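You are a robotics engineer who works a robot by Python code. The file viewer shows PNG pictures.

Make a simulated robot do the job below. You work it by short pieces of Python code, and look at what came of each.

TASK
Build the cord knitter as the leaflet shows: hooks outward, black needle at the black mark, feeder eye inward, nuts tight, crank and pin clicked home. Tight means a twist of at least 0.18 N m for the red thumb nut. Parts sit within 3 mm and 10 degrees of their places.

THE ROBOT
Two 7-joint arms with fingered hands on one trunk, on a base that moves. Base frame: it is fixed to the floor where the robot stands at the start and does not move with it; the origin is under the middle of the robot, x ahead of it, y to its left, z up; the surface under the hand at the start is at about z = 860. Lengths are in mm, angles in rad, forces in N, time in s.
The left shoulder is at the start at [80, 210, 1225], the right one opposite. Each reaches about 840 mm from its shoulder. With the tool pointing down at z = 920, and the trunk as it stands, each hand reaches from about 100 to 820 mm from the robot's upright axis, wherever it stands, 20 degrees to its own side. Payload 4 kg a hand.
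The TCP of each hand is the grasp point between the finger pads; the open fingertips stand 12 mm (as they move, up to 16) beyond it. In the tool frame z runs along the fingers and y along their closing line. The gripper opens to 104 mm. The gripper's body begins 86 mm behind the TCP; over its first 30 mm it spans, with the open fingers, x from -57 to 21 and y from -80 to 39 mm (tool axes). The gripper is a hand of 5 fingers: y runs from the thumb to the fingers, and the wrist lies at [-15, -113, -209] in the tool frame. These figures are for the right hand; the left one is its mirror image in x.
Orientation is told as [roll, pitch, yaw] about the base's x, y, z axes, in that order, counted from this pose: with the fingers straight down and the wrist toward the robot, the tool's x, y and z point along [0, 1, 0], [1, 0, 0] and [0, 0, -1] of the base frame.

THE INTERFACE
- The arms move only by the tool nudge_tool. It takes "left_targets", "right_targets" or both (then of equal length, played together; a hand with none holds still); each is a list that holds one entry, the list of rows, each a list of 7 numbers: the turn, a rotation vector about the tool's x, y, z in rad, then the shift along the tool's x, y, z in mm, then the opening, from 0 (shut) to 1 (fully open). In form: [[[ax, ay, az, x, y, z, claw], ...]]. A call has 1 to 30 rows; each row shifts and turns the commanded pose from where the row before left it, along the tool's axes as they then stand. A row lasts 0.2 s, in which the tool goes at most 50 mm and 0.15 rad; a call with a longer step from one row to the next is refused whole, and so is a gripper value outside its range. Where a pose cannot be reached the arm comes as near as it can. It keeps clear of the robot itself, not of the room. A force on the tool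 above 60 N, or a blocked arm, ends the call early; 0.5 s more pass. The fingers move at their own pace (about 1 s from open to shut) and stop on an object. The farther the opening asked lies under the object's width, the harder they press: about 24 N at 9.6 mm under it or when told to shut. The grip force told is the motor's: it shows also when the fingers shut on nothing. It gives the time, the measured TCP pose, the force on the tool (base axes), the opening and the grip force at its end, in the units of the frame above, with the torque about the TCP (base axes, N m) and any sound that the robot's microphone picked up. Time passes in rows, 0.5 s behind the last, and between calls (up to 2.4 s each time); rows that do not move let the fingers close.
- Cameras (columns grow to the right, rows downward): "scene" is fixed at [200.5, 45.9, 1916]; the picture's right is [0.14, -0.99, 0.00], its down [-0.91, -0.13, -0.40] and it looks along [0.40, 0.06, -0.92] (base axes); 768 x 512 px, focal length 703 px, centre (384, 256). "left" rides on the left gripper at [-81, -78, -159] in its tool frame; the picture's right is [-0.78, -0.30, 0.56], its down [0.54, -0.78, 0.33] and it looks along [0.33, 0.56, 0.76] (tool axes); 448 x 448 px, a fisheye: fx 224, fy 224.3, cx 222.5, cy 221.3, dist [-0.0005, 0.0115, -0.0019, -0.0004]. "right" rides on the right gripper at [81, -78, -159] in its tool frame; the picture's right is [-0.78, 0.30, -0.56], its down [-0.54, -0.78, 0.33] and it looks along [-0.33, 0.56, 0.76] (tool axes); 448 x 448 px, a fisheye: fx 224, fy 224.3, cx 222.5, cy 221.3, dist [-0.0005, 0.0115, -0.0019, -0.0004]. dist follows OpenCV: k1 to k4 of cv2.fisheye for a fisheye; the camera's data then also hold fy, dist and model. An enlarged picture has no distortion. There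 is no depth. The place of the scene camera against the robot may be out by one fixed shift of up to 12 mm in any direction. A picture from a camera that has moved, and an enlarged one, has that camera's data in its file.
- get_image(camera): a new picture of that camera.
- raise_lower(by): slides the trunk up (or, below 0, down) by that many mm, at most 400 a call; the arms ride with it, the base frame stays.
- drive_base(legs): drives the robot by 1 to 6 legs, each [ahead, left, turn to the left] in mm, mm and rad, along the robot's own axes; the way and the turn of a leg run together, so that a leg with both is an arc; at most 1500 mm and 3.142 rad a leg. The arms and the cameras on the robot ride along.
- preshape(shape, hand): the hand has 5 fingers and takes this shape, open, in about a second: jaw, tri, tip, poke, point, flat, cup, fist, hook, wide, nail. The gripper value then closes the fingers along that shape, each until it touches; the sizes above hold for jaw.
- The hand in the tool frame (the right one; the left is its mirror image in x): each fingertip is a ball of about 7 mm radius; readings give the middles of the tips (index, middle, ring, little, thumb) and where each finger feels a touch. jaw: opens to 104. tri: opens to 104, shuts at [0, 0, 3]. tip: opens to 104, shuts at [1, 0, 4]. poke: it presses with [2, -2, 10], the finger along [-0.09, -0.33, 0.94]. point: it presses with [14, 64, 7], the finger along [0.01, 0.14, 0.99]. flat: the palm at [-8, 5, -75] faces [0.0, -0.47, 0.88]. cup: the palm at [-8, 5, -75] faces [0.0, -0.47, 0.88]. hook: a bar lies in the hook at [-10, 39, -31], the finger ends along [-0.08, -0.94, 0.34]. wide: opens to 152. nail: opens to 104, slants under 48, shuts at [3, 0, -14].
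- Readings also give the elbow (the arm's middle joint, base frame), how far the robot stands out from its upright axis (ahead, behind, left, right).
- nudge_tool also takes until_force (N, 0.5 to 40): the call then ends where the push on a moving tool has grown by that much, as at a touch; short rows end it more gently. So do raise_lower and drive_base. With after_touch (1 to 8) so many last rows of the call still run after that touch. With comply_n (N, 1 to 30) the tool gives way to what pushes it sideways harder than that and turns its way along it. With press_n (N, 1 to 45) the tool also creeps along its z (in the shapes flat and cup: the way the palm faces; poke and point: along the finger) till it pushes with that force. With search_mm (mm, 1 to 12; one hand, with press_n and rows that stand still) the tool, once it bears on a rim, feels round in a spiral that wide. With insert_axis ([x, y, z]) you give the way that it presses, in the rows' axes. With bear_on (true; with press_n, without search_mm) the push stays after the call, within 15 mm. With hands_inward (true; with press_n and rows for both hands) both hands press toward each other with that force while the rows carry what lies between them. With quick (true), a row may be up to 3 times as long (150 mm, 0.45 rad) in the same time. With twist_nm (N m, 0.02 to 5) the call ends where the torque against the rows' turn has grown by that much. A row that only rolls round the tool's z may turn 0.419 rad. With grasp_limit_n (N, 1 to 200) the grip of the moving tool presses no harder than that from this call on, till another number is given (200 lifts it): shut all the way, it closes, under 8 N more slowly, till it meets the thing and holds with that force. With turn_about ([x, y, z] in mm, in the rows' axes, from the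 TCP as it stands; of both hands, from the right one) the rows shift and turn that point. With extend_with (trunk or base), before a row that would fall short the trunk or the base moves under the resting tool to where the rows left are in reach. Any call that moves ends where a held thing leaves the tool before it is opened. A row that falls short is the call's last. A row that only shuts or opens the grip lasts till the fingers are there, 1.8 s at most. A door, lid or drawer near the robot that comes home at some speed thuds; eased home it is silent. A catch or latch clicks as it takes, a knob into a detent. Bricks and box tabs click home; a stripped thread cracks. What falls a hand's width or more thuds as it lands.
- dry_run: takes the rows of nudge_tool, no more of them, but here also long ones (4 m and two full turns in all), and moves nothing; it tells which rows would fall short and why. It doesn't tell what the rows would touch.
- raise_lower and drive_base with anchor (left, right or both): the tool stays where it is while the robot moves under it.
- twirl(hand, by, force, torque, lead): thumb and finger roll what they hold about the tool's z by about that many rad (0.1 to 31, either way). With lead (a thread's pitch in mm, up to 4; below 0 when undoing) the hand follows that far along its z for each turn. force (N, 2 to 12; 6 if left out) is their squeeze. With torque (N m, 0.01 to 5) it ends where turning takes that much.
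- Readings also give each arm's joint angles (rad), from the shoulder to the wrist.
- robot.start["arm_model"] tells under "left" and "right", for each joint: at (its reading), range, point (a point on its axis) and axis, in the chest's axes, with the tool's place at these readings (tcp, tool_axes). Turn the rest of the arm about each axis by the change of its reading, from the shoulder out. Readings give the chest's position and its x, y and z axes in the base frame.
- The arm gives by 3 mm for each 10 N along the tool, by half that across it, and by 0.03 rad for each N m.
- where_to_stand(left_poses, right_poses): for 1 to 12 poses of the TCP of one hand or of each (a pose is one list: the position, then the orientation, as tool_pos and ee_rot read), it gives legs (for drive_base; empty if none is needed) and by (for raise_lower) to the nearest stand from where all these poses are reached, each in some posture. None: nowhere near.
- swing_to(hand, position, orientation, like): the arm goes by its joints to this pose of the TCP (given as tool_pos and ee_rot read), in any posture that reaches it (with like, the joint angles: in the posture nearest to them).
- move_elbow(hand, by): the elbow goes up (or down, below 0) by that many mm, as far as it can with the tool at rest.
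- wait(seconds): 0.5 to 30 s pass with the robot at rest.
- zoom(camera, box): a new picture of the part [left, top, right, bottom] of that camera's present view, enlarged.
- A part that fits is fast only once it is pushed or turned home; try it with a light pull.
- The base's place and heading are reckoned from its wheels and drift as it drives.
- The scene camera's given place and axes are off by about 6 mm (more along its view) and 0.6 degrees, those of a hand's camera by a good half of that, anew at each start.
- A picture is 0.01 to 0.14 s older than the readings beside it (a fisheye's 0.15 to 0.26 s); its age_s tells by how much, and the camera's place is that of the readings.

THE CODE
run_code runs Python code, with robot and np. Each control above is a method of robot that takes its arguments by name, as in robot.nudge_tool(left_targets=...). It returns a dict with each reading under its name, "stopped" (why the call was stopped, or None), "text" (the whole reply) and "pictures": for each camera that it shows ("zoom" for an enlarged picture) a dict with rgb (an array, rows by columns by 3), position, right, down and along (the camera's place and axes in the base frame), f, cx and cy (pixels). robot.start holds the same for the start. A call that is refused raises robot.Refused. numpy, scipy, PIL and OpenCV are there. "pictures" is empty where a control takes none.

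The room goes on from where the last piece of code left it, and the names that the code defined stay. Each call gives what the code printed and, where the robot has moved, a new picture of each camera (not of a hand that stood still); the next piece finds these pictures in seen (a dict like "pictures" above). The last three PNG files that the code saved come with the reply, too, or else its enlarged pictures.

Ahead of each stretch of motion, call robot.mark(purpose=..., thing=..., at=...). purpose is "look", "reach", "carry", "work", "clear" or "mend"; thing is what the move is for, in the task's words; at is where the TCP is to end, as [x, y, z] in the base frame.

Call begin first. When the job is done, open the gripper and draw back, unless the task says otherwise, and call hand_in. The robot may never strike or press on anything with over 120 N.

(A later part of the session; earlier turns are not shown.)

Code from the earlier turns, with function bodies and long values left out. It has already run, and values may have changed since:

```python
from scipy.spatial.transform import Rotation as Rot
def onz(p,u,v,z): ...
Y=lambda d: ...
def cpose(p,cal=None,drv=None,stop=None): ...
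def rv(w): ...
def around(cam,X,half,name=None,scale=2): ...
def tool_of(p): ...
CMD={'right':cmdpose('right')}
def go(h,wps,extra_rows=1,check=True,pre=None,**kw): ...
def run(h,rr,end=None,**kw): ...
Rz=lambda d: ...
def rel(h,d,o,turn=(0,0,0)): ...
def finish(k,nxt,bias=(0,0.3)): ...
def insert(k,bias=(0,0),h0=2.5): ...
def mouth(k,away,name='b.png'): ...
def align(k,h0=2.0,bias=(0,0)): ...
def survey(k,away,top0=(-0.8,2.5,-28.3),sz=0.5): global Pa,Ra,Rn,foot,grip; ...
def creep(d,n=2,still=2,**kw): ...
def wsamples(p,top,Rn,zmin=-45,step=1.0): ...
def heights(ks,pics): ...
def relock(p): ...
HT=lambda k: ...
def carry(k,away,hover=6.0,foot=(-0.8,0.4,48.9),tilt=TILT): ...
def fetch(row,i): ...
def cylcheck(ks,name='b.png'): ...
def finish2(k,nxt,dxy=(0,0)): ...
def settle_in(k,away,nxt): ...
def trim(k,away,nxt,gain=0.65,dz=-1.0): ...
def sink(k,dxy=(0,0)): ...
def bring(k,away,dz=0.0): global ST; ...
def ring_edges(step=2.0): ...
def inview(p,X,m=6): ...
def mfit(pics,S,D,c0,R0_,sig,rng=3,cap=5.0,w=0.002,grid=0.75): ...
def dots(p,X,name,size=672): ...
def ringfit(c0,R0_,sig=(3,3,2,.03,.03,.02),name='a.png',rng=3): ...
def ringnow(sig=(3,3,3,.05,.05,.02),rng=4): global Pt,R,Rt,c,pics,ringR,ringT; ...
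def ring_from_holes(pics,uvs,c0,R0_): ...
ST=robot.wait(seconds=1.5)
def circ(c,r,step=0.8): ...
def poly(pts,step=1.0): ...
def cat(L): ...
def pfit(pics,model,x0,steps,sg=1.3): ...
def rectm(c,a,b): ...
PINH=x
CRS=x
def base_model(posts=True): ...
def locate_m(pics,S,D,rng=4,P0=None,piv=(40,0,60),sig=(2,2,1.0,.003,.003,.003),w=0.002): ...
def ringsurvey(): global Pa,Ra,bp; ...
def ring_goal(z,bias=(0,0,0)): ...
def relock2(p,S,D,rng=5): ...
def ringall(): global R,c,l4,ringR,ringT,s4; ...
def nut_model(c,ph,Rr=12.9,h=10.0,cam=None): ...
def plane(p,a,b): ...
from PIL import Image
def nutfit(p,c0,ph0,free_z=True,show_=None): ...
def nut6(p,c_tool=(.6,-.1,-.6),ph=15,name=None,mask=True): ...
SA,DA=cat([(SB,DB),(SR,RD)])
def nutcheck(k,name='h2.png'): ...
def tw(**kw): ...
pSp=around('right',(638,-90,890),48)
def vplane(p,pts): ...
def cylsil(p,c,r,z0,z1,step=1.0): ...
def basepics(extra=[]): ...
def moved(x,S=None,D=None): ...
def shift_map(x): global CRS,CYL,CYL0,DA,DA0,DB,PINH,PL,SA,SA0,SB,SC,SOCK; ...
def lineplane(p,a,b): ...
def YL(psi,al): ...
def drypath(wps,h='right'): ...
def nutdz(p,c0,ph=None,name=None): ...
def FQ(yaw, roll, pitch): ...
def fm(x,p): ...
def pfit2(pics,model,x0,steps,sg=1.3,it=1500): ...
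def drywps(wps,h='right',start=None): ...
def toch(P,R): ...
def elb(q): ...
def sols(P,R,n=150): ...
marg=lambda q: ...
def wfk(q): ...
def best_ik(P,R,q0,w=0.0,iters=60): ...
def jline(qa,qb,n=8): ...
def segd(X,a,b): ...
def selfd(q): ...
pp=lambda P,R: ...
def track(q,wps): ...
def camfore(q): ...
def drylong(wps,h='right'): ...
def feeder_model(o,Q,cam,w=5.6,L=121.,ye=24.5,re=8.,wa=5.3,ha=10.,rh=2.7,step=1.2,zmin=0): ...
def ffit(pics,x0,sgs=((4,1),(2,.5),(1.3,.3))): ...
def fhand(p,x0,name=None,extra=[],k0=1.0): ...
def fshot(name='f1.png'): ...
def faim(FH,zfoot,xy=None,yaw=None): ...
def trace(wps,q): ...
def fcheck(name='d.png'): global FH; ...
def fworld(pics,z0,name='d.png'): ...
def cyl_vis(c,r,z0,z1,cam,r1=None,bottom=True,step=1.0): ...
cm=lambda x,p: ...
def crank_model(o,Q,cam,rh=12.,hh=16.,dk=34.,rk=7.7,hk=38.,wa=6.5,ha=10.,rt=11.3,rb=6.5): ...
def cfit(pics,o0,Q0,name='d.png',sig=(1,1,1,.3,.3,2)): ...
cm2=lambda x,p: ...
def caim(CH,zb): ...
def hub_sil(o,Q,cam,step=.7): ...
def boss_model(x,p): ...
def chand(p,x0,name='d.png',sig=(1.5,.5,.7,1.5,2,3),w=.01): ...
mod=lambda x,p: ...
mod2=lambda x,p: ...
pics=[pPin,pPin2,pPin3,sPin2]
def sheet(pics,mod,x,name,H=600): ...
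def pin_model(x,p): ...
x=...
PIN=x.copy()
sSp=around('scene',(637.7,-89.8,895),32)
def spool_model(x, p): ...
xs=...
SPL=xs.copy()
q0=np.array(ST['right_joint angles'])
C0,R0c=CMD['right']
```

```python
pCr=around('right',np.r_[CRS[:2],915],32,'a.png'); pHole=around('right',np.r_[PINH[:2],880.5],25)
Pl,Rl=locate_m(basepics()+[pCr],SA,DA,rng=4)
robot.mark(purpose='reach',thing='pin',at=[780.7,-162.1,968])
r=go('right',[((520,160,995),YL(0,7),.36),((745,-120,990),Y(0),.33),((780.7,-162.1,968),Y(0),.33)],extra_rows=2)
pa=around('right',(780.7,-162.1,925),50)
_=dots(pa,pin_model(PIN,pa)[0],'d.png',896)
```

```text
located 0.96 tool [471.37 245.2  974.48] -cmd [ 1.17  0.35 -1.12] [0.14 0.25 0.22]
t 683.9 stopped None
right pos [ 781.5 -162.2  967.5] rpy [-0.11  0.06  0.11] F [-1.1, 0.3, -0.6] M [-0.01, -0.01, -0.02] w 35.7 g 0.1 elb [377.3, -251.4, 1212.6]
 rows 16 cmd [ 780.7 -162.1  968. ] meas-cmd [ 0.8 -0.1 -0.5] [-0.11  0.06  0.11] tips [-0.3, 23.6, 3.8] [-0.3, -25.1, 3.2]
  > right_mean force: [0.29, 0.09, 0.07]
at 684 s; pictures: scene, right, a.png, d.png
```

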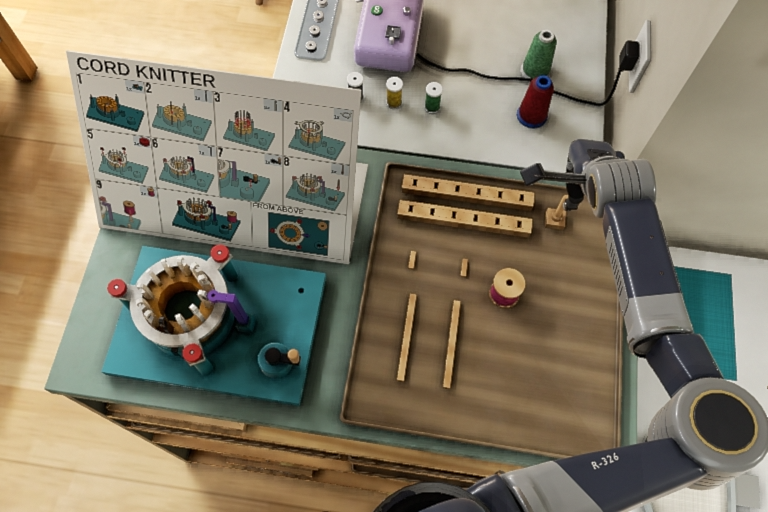

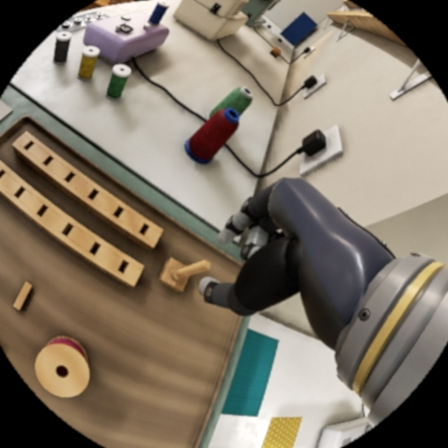

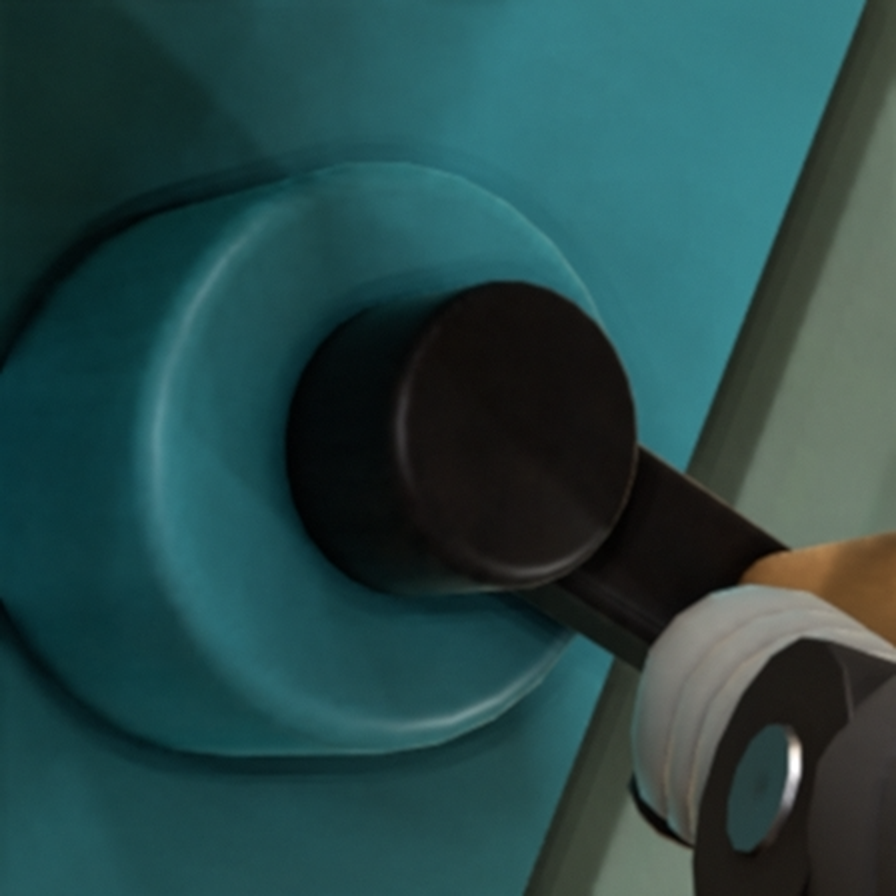

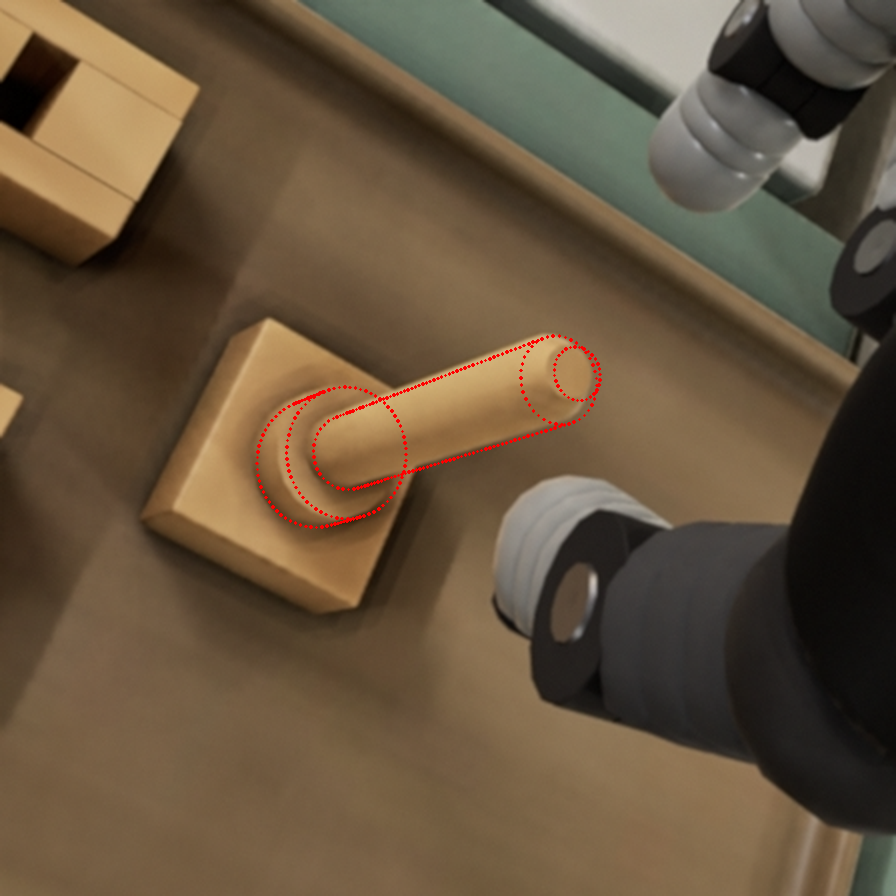

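```python
sCr=around('scene',np.r_[CRS[:2]-[0,12],915],26)
o,Q=cfit([sCr,pCr],np.r_[CRS[:2],909],Rz(-90),name='a.png')
sH=around('scene',np.r_[PINH[:2],880.5],14)
hm=lambda x,p: circ(np.r_[x[:2],880.5],x[2],.4)
for p in (sH,pHole):
    xh=np.r_[PINH[:2],4.7]
    for sg in (5,2): xh,sc=pfit2([p],hm,xh,[.7,.7,.3],sg)
    print('hole',xh,sc)
sheet([sH,pHole],hm,xh,'b.png')
m=lambda y,p:pin_model(np.r_[y,PIN[2:]],p)
y,sc=pfit2([pa],m,PIN[:2],[.5,.5],3); y,sc=pfit2([pa],m,y,[.3,.3],1.3); P,R=tool_of(pa); print(y,sc,'tool',P,'pin-tool',y-P[:2], np.degrees(Rot.from_matrix(R@Y(0).T).as_rotvec()))
sp=around('scene',(781,-162,935),34,'c.png')
```

```text
crank [469.13 242.29 910.39] [  2.45  -0.61 -91.1 ] sc 1.60
hole [588.52 228.4    5.04] 1.503129456602315
hole [588.73 228.19   4.85] 1.5239619922291991
[ 780.29 -160.93] 1.3140278198980506 tool [ 781.87 -162.    967.48] pin-tool [-1.58  1.07] [-0.13 -0.07  0.2 ]
at 684 s; pictures: a.png, b.png, c.png
```

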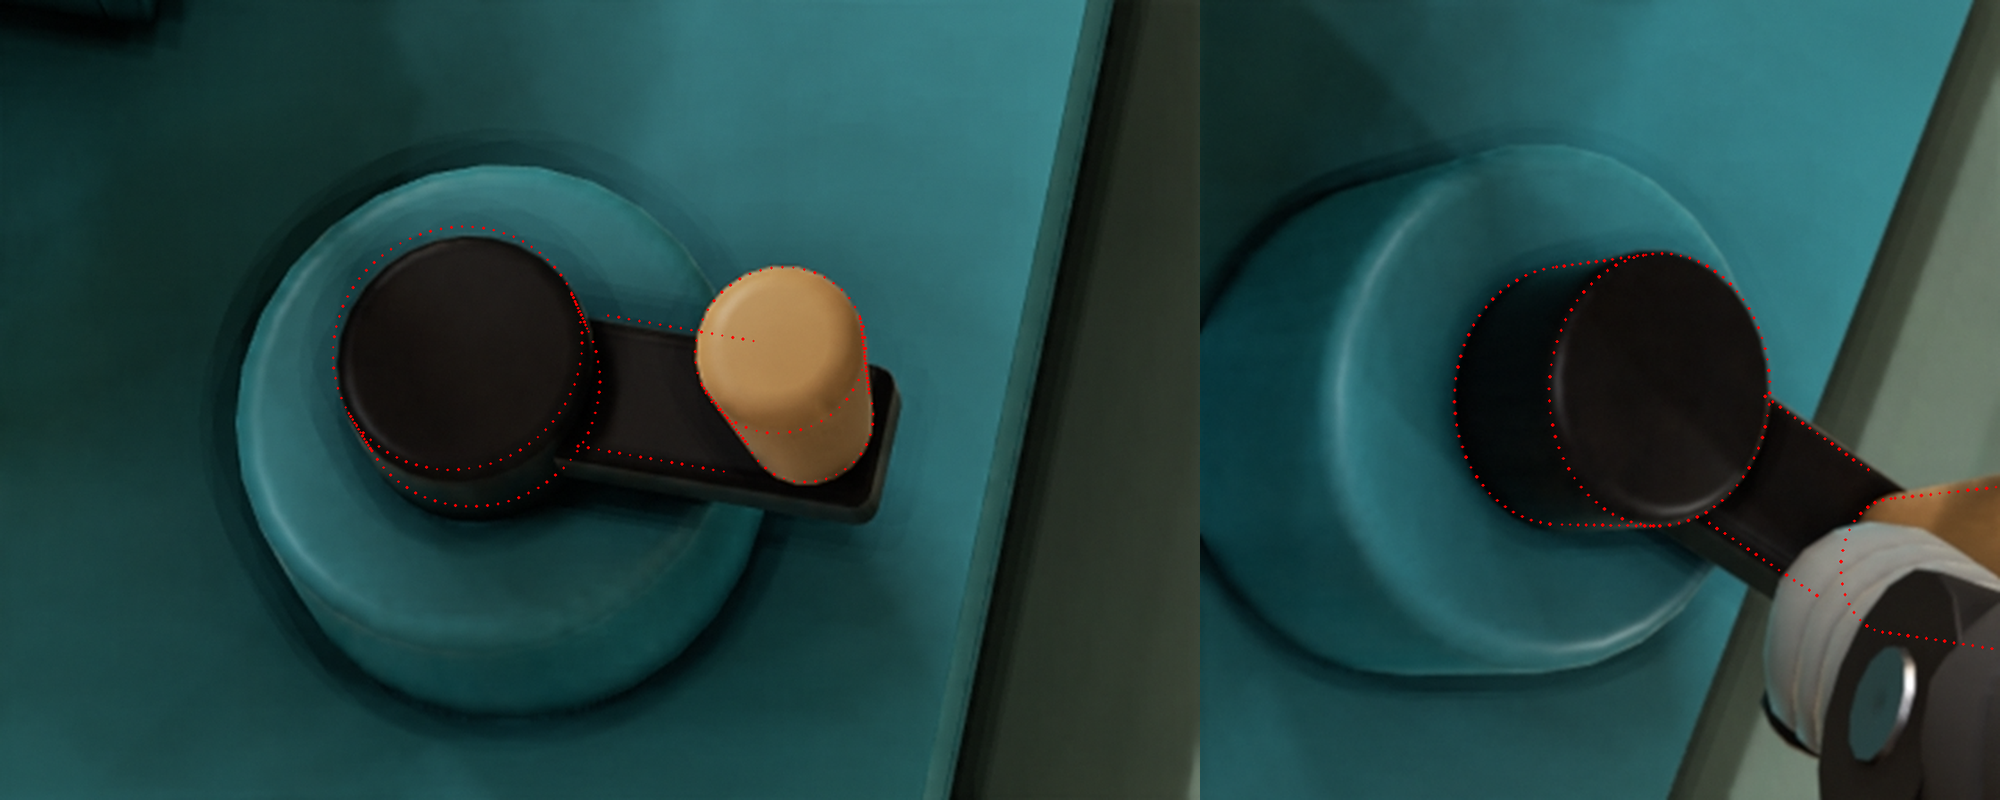

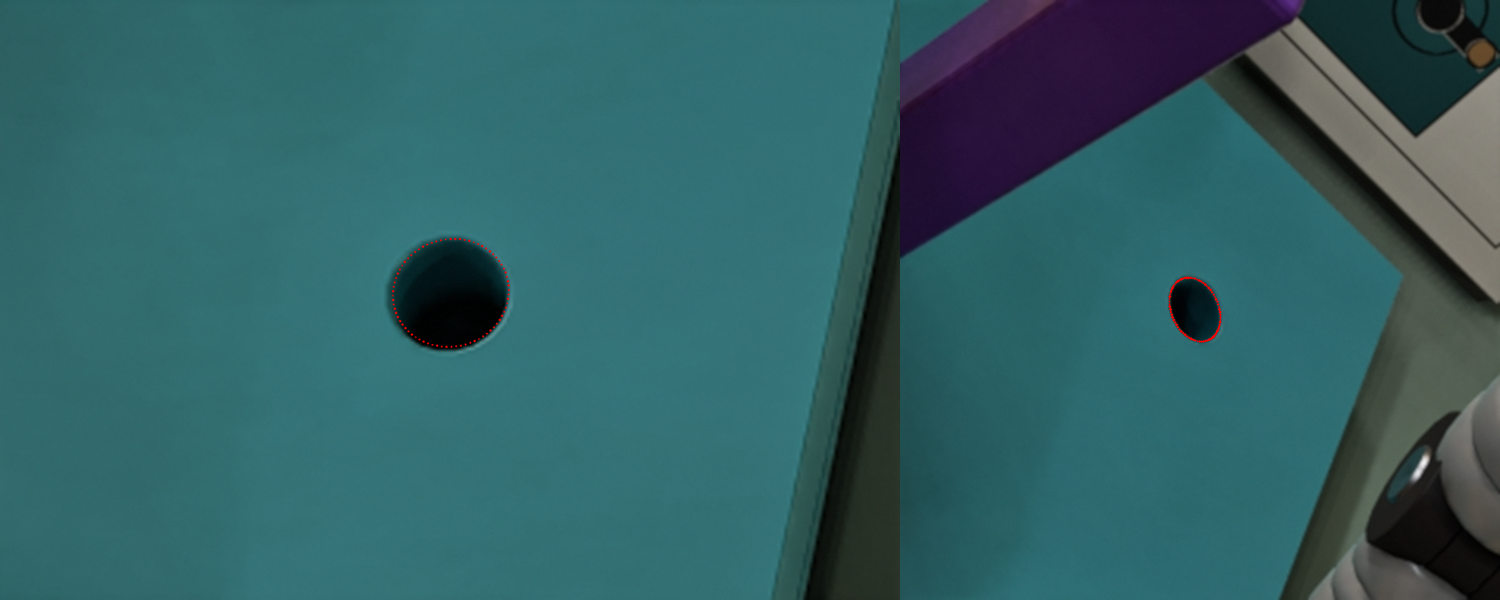

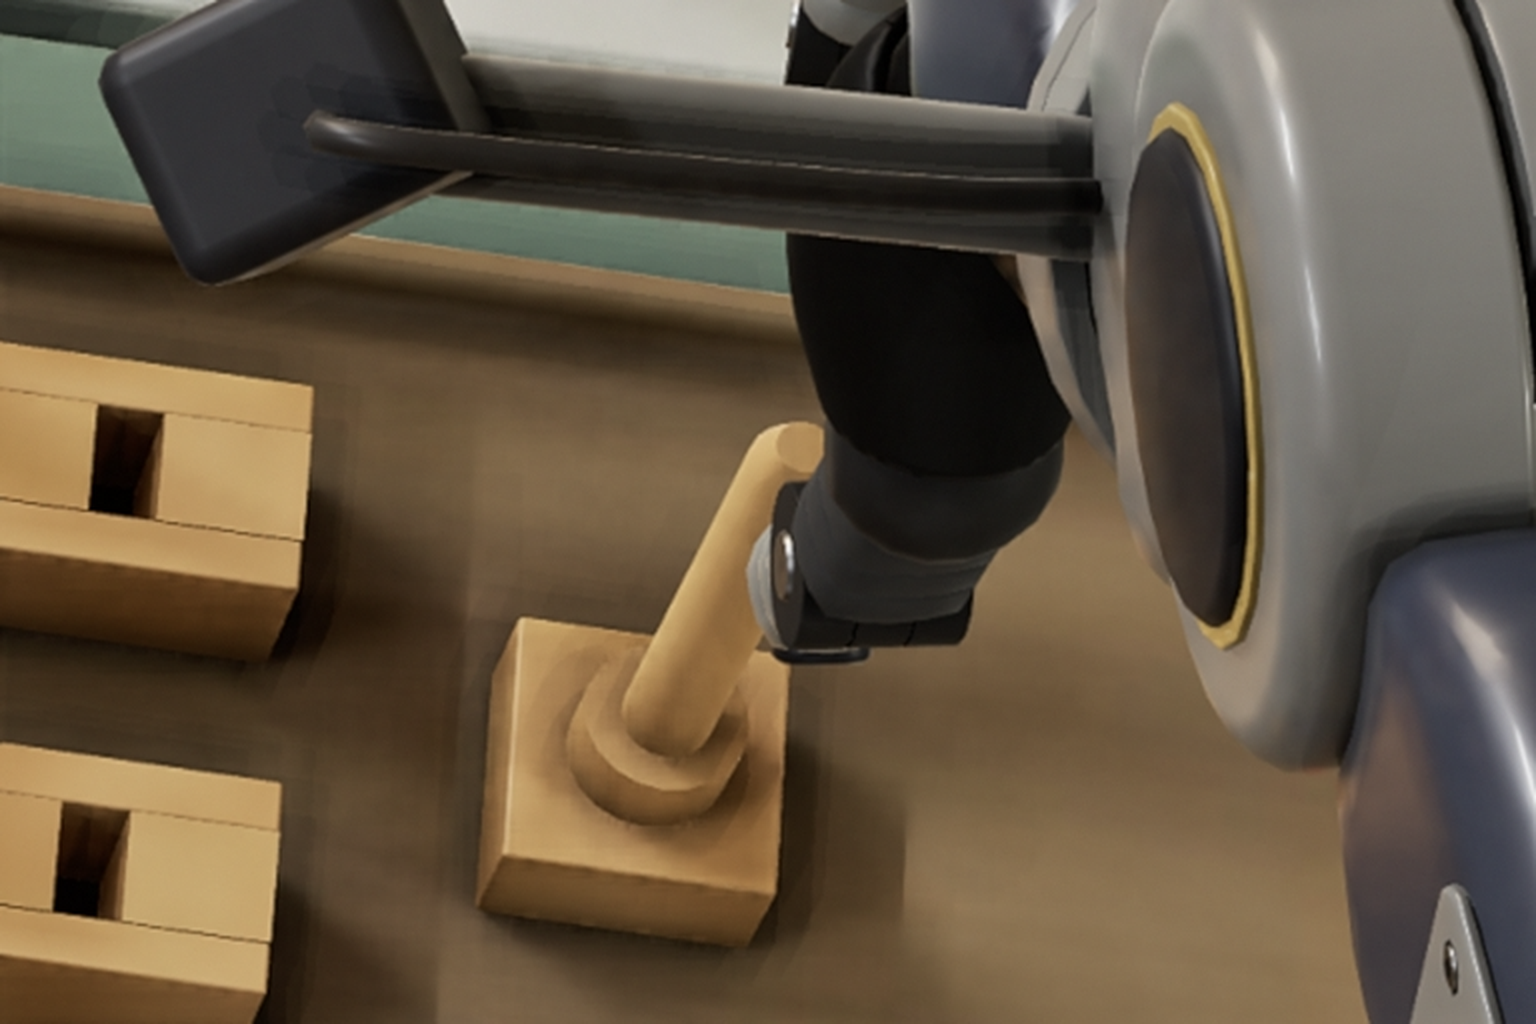

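```python
PINH=np.array([588.55,228.3,880.5])
robot.mark(purpose='reach',thing='pin',at=[780.0,-161.6,937.5])
r=go('right',[((780.1,-161.6,955),Y(0),.29),((780.1,-161.6,937.5),Y(0),.22)],vmax=12,extra_rows=3)
pb=around('right',(780.7,-162.1,918),55)
m3=lambda y,p:pin_model(np.r_[y[:2],PIN[2],PIN[3]+y[2],PIN[4]+y[2],PIN[5],PIN[6]+y[2]],p)
for p in (pa,pb):
    y=np.r_[PIN[:2],0]
    for sg in (3,1.3): y,sc=pfit2([p],m3,y,[.5,.5,.5],sg)
    P,R=tool_of(p); print(y,sc,'tool',P,'pin-tool',y[:2]-P[:2])
    y2=PIN[:2]
    for sg in (3,1.3): y2,sc=pfit2([p],m,y2,[.5,.5],sg)
    print('   fixed z',y2,sc,y2-P[:2])
_=dots(pb,m3(y,pb)[0],'d.png',896)
sp=around('scene',(781,-162,925),26,'c.png')
```

```text
t 685.6 stopped None
right pos [ 779.1 -162.1  938.3] rpy [-0.23  0.11  0.11] F [0.2, 0.2, 0.1] M [0.02, 0.0, 0.03] w 21.4 g 0.1 elb [375.1, -250.8, 1196.7]
 rows 8 cmd [ 780.1 -161.6  937.5] meas-cmd [-1.  -0.5  0.8] [-0.23  0.11  0.11] tips [-0.3, 16.8, 4.6] [-0.5, -18.5, 3.1]
  > right_mean force: [0.05, -0.02, -0.09]
[ 779.79 -160.43    1.3 ] 1.32105158264008 tool [ 781.87 -162.    967.48] pin-tool [-2.08  1.57]
   fixed z [ 780.29 -160.94] 1.3139616243379237 [-1.58  1.06]
[ 781.1  -163.03   -1.65] 1.1627590073568865 tool [ 779.92 -161.65  935.54] pin-tool [ 1.18 -1.38]
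   fixed z [ 780.31 -162.24] 1.1474758642930902 [ 0.4  -0.59]
at 686 s; pictures: scene, right, d.png, c.png
```

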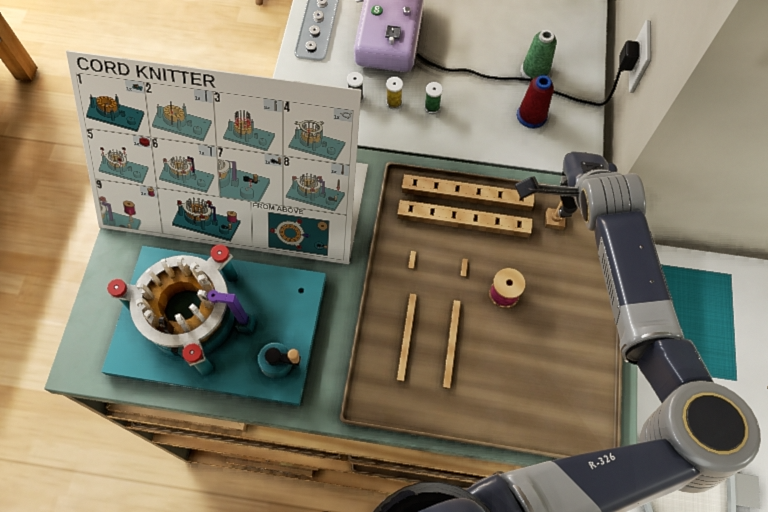

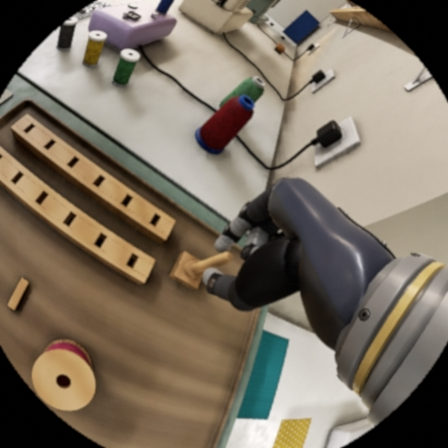

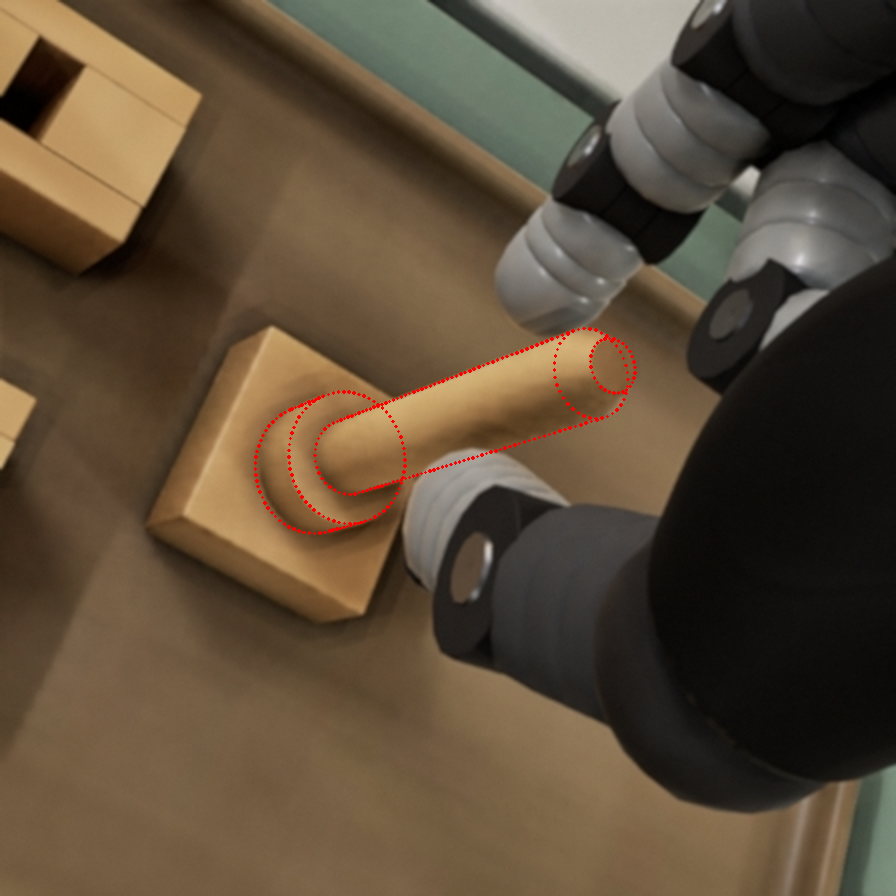

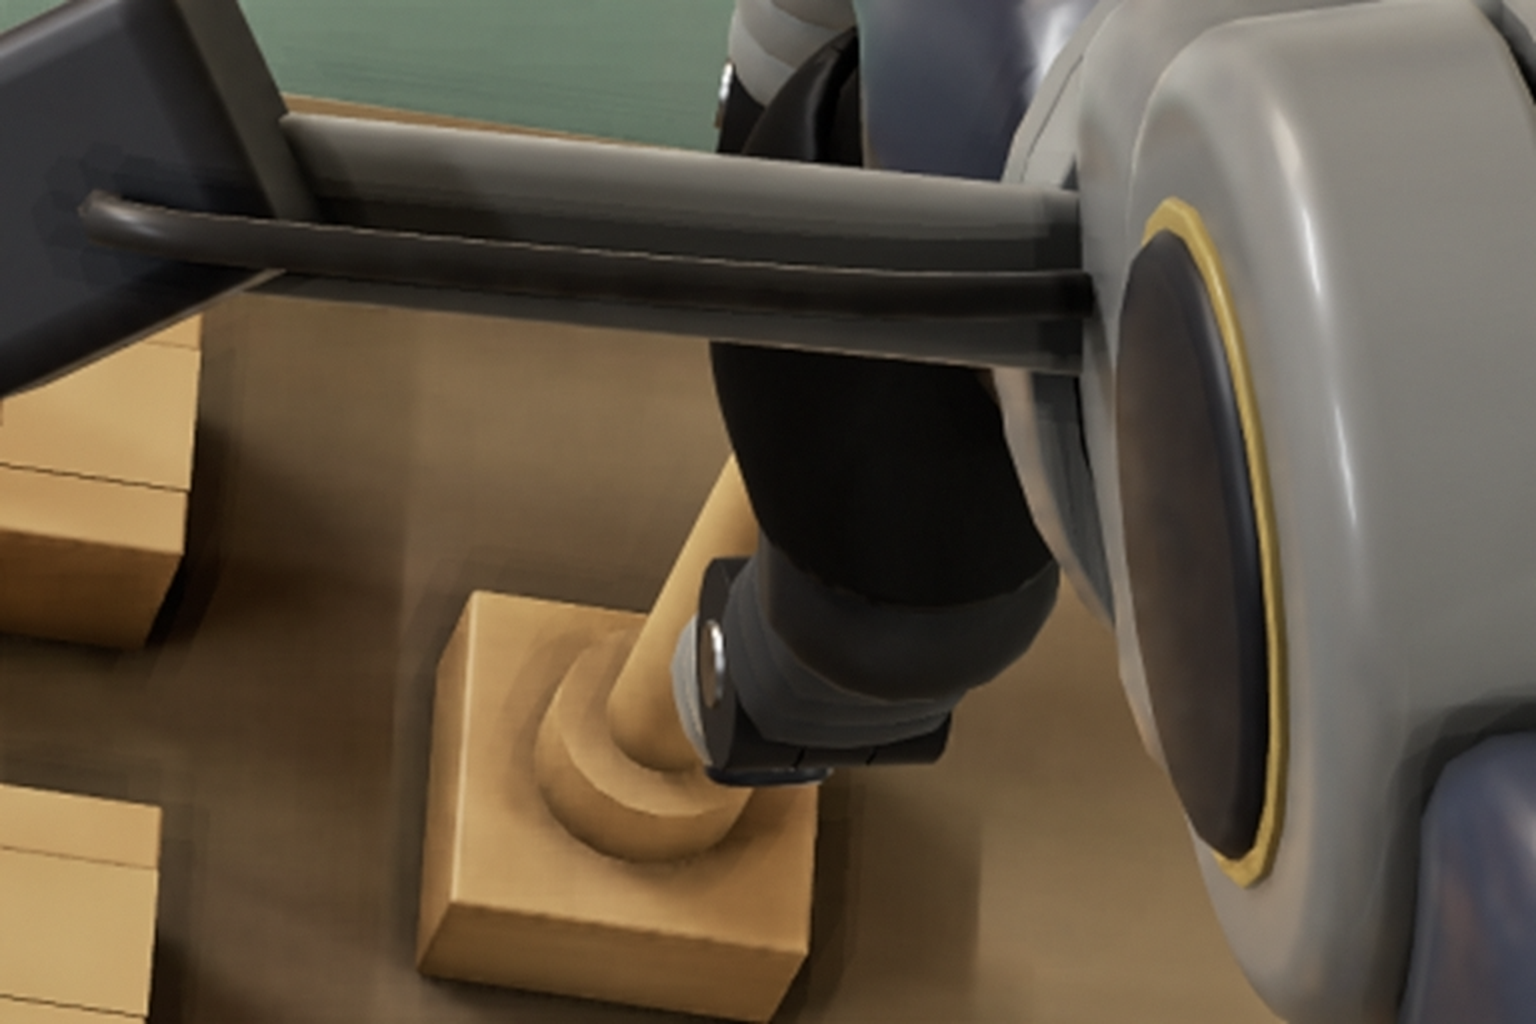

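```python
ps_=around('right',np.r_[SPL[:2],SPL[3]],50)
cam=cpose(pb)[0]
S1,D1=cat([circ(np.r_[SPL[:2],SPL[3]],SPL[2],1.0),circ(np.r_[SPL[:2],SPL[3]],SPL[5],.5)])
S2,D2=pin_model(PIN,pb)
S=np.vstack([S1,S2]);D=np.vstack([D1,D2])
Pl,Rl=locate_m([pb,ps_],S,D,rng=3,sig=(2,2,2,.003,.003,.003))
print('pin-tool',PIN[:2]-Pl[:2])
Image.fromarray(np.hstack([dots(p,S,None,800) for p in (pb,ps_)])).save('d.png')
# thumb nail in the scene picture
for z in (926.5,928,929.5):
    print(z,[onz(sp,(u/2,778/2),z) for u in (718,828)])
```

```text
located 1.61 tool [ 779.62 -160.94  936.79] -cmd [-0.48  0.66 -0.71] [-0.02 -0.12  0.2 ]
pin-tool [ 1.08 -1.12]
Traceback (most recent call last):
  File "code230", line 11, in <module>
    print(z,[onz(sp,(u/2,778/2),z) for u in (718,828)])
             ~~~^^^^^^^^^^^^^^^^^^
TypeError: onz() missing 1 required positional argument: 'z'
at 686 s; pictures: d.png
```

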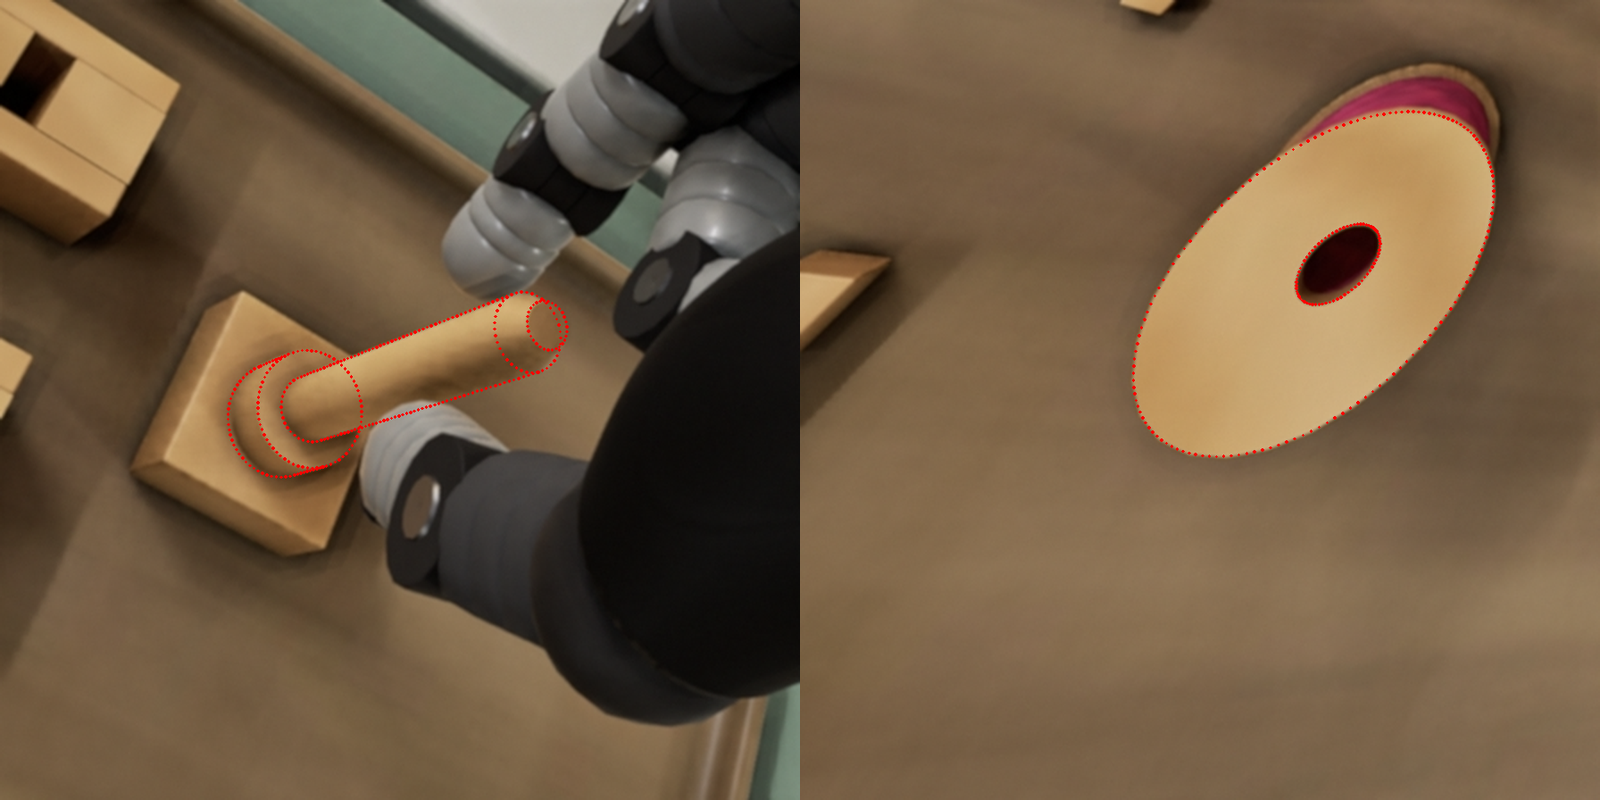

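```python
for z in (926.5,928,929.5):
    A=[onz(sp,u/2,778/2,z) for u in (716,830)]; print(z,A,np.mean(A,0))
```

```text
926.5 [array([ 755.31, -158.72,  926.5 ]), array([ 756.72, -167.76,  926.5 ])] [ 756.02 -163.24  926.5 ]
928 [array([ 754.49, -158.41,  928.  ]), array([ 755.89, -167.43,  928.  ])] [ 755.19 -162.92  928.  ]
929.5 [array([ 753.66, -158.1 ,  929.5 ]), array([ 755.07, -167.11,  929.5 ])] [ 754.36 -162.6   929.5 ]
at 686 s; pictures: none, as the robot has not moved
```

```python
robot.mark(purpose='reach',thing='pin',at=[781.2,-162.1,937.5])
C0,Rc=CMD['right']; d=np.array([1.1,-0.5,0])
rr=[rel('right',d/2,0.22),rel('right',d/2,0.2)]+[rel('right',(0,0,0),0.0)]*6
r=run('right',rr,end=(C0+d,Rc),grasp_limit_n=12)
pc=around('right',(780.7,-162.1,918),55)
_=dots(pc,pin_model(PIN,pc)[0],'d.png',896)
sp=around('scene',(781,-162,925),26,'c.png',1)
```

```text
t 688.3 stopped None
right pos [ 781.7 -160.4  936.4] rpy [-0.23  0.06  0.11] F [0.3, 0.6, 0.6] M [0.02, 0.02, 0.02] w 6.0 g 12.2 elb [377.4, -248.9, 1194.7]
 rows 8 cmd [ 781.2 -162.1  937.5] meas-cmd [ 0.5  1.7 -1.1] [-0.23  0.06  0.11] tips [-0.1, 7.9, 4.0] [-0.1, -10.0, 2.5]
  > right_mean force: [0.34, -0.16, 0.25]
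  > right_touch: [[-0.4, 4.1, 3.8], -, -, -, [-1.0, -4.7, 2.6]]
at 688 s; pictures: scene, right, d.png, c.png
```

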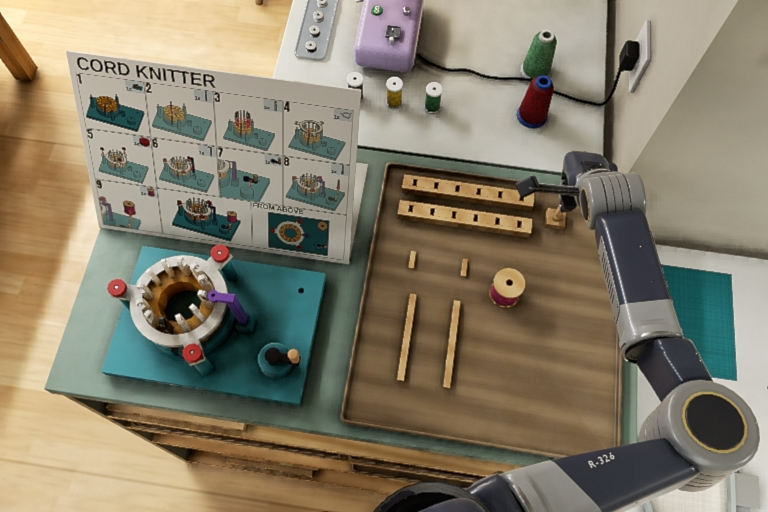

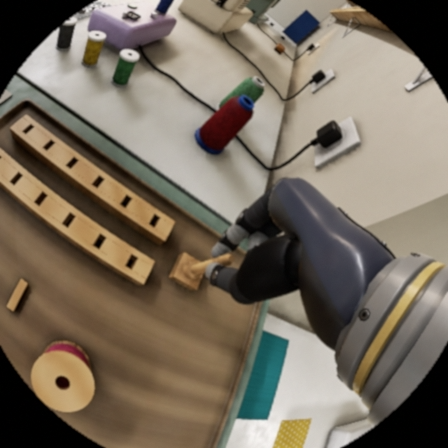

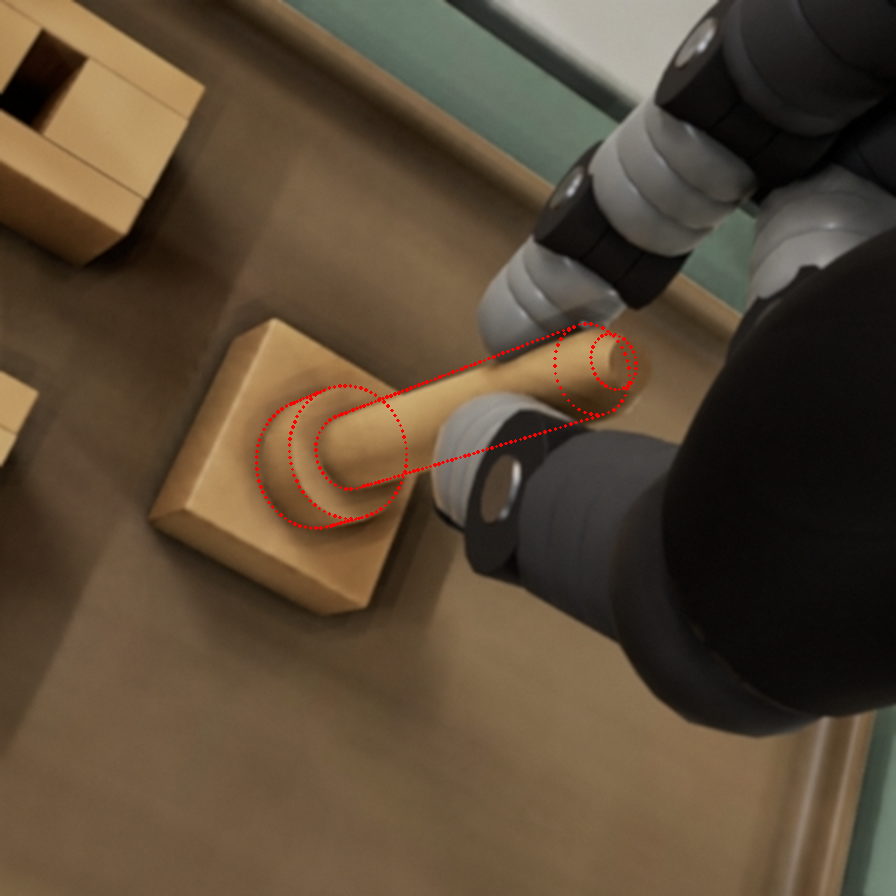

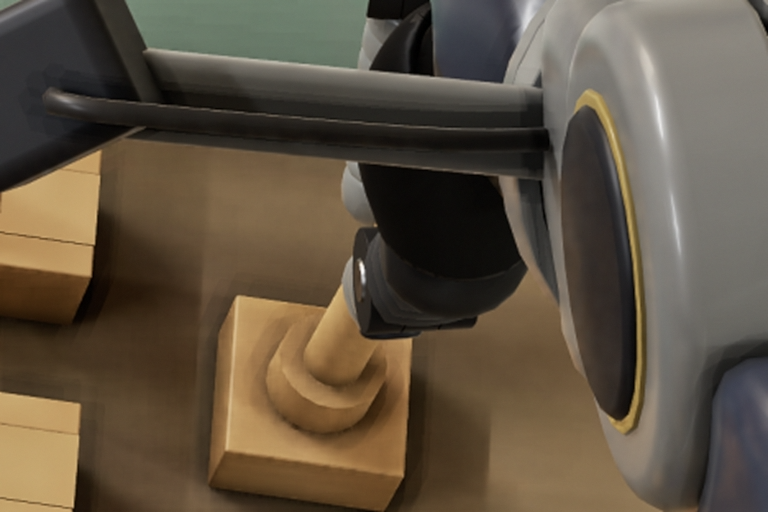

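```python
robot.mark(purpose='carry',thing='pin',at=[781.2,-162.1,968])
C0,Rc=CMD['right']
rr=[rel('right',(0,0,dz),0.0) for dz in (1.5,2.5,4,5,6,6,5,0,0)]
r=run('right',rr,end=(C0+[0,0,30],Rc))
pd=around('right',(780.7,-162.1,938),55,'d.png')
sp=around('scene',(781,-162,925),26,'c.png',1)
```

```text
t 690.2 stopped None
right pos [ 780.8 -159.8  966.9] rpy [-0.23  0.11  0.11] F [-0.3, -0.2, 0.5] M [0.01, 0.01, 0.01] w 5.7 g 11.5 elb [376.1, -253.8, 1215.0]
 rows 9 cmd [ 781.2 -162.1  967.5] meas-cmd [-0.4  2.3 -0.6] [-0.23  0.11  0.11] tips [-0.1, 7.9, 4.0] [-0.3, -11.4, 3.2]
  > right_mean force: [-0.25, 0.05, 0.15]
  > right_touch: [[-0.6, 3.8, 3.5], -, -, -, [-1.1, -5.8, 2.4]]
at 690 s; pictures: scene, right, d.png, c.png
```

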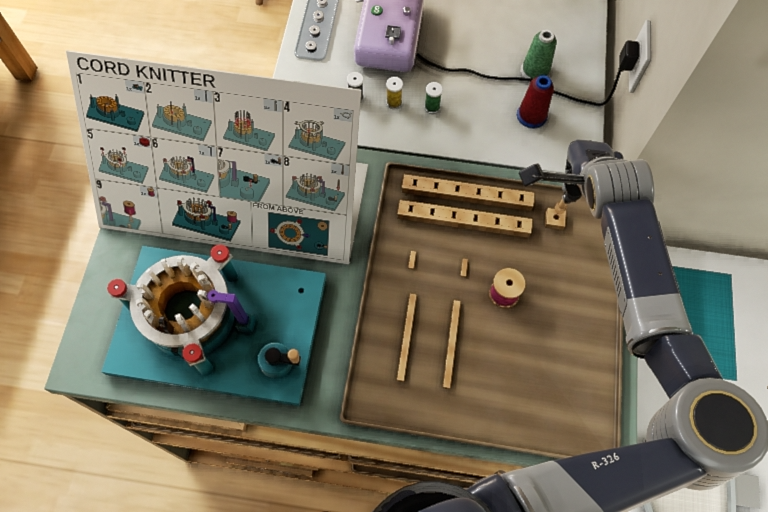

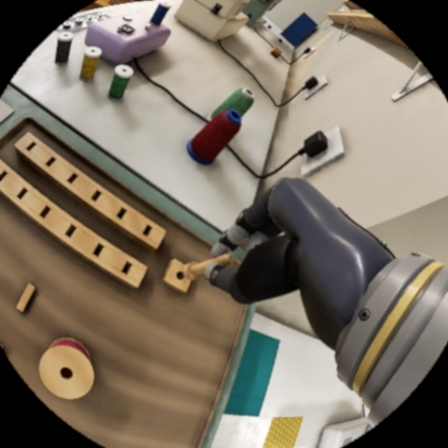

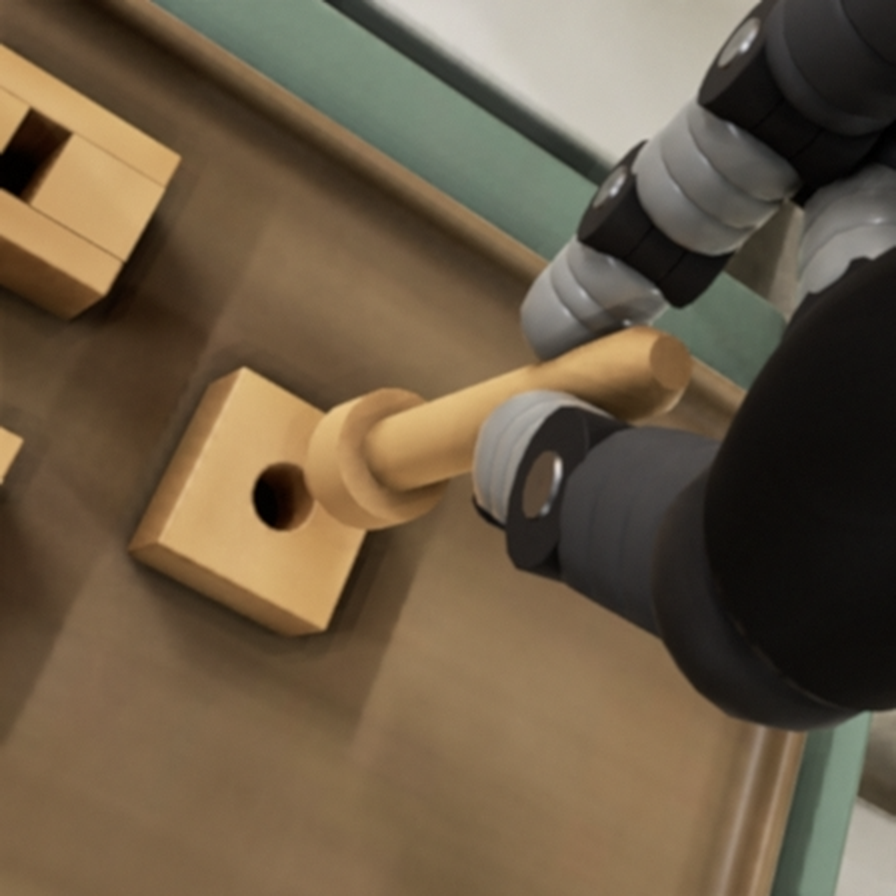

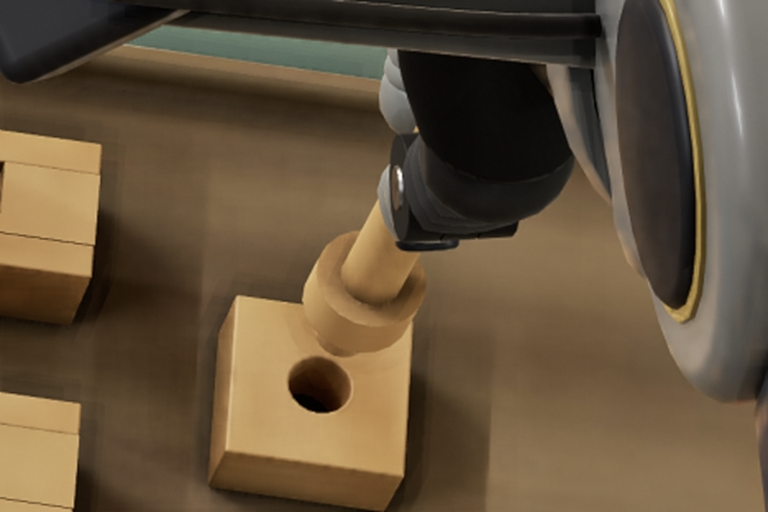

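```python
PL=PIN[3]-PIN[6]; PCH=PIN[4]-PIN[6]; print(PL,PCH)
def pinloc(cam):
    return cat([cyl_vis(np.zeros(2),5.0,PCH,PL-4,cam,step=.8),circ(np.r_[0,0,PL],3.0,.6),cyl_vis(np.zeros(2),8.95,0,PCH,cam,step=.5)])
def pin5(x,p,zmax=None):
    Q=rv(np.radians([x[3],x[4],0])); o=np.array(x[:3]); S,D=pinloc(Q.T@(cpose(p)[0]-o))
    if p['cam']=='scene': k=S[:,2]<26; S,D=S[k],D[k]
    return o+S@Q.T,D@Q.T
ps_=around('right',np.r_[SPL[:2],SPL[3]],50)
bh=onz(sp,320.5,384,PIN[6]); print('block hole',bh)
S=np.vstack([S1,circ(np.r_[bh[:2],PIN[6]],5.0,.4)[0]]); D=np.vstack([D1,circ(np.r_[bh[:2],PIN[6]],5.0,.4)[1]])
Pl,Rl=locate_m([pd,ps_],S,D,rng=3,sig=(2,2,1,.003,.003,.003))
x=np.array([780.7,-162.1,908.5,1,0])
for sg in (4,2,1.3): x,sc=pfit2([pd,sp],pin5,x,np.array([.7,.7,.7,.7,.7])*sg/3,sg); print(x,sc)
sheet([pd,sp],pin5,x,'d.png',800)
Q=rv(np.radians([x[3],x[4],0])); print('collar bottom in tool',Rl.T@(x[:3]-Pl),'axis in tool',Rl.T@Q[:,2],'at pinch',Rl.T@(x[:3]+Q[:,2]*55.5-Pl))
```

```text
71.45057826640198 10.36445633414803
block hole [ 781.7  -162.39  878.51]
located 2.22 tool [ 781.6  -159.48  967.38] -cmd [ 0.4   2.62 -0.12] [-0.06 -0.39  0.24]
[ 781.5  -161.57  905.66    2.01    1.35] 1.4189940873169422
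[ 781.7  -161.76  905.86    1.68    1.03] 2.0019288245378073
[ 781.69 -161.76  905.74    1.69    1.13] 2.2891300966855415
collar bottom in tool [-2.21 -0.33 61.64] axis in tool [-0.03  0.03 -1.  ] at pinch [-3.92  1.13  6.18]
at 690 s; pictures: d.png
```

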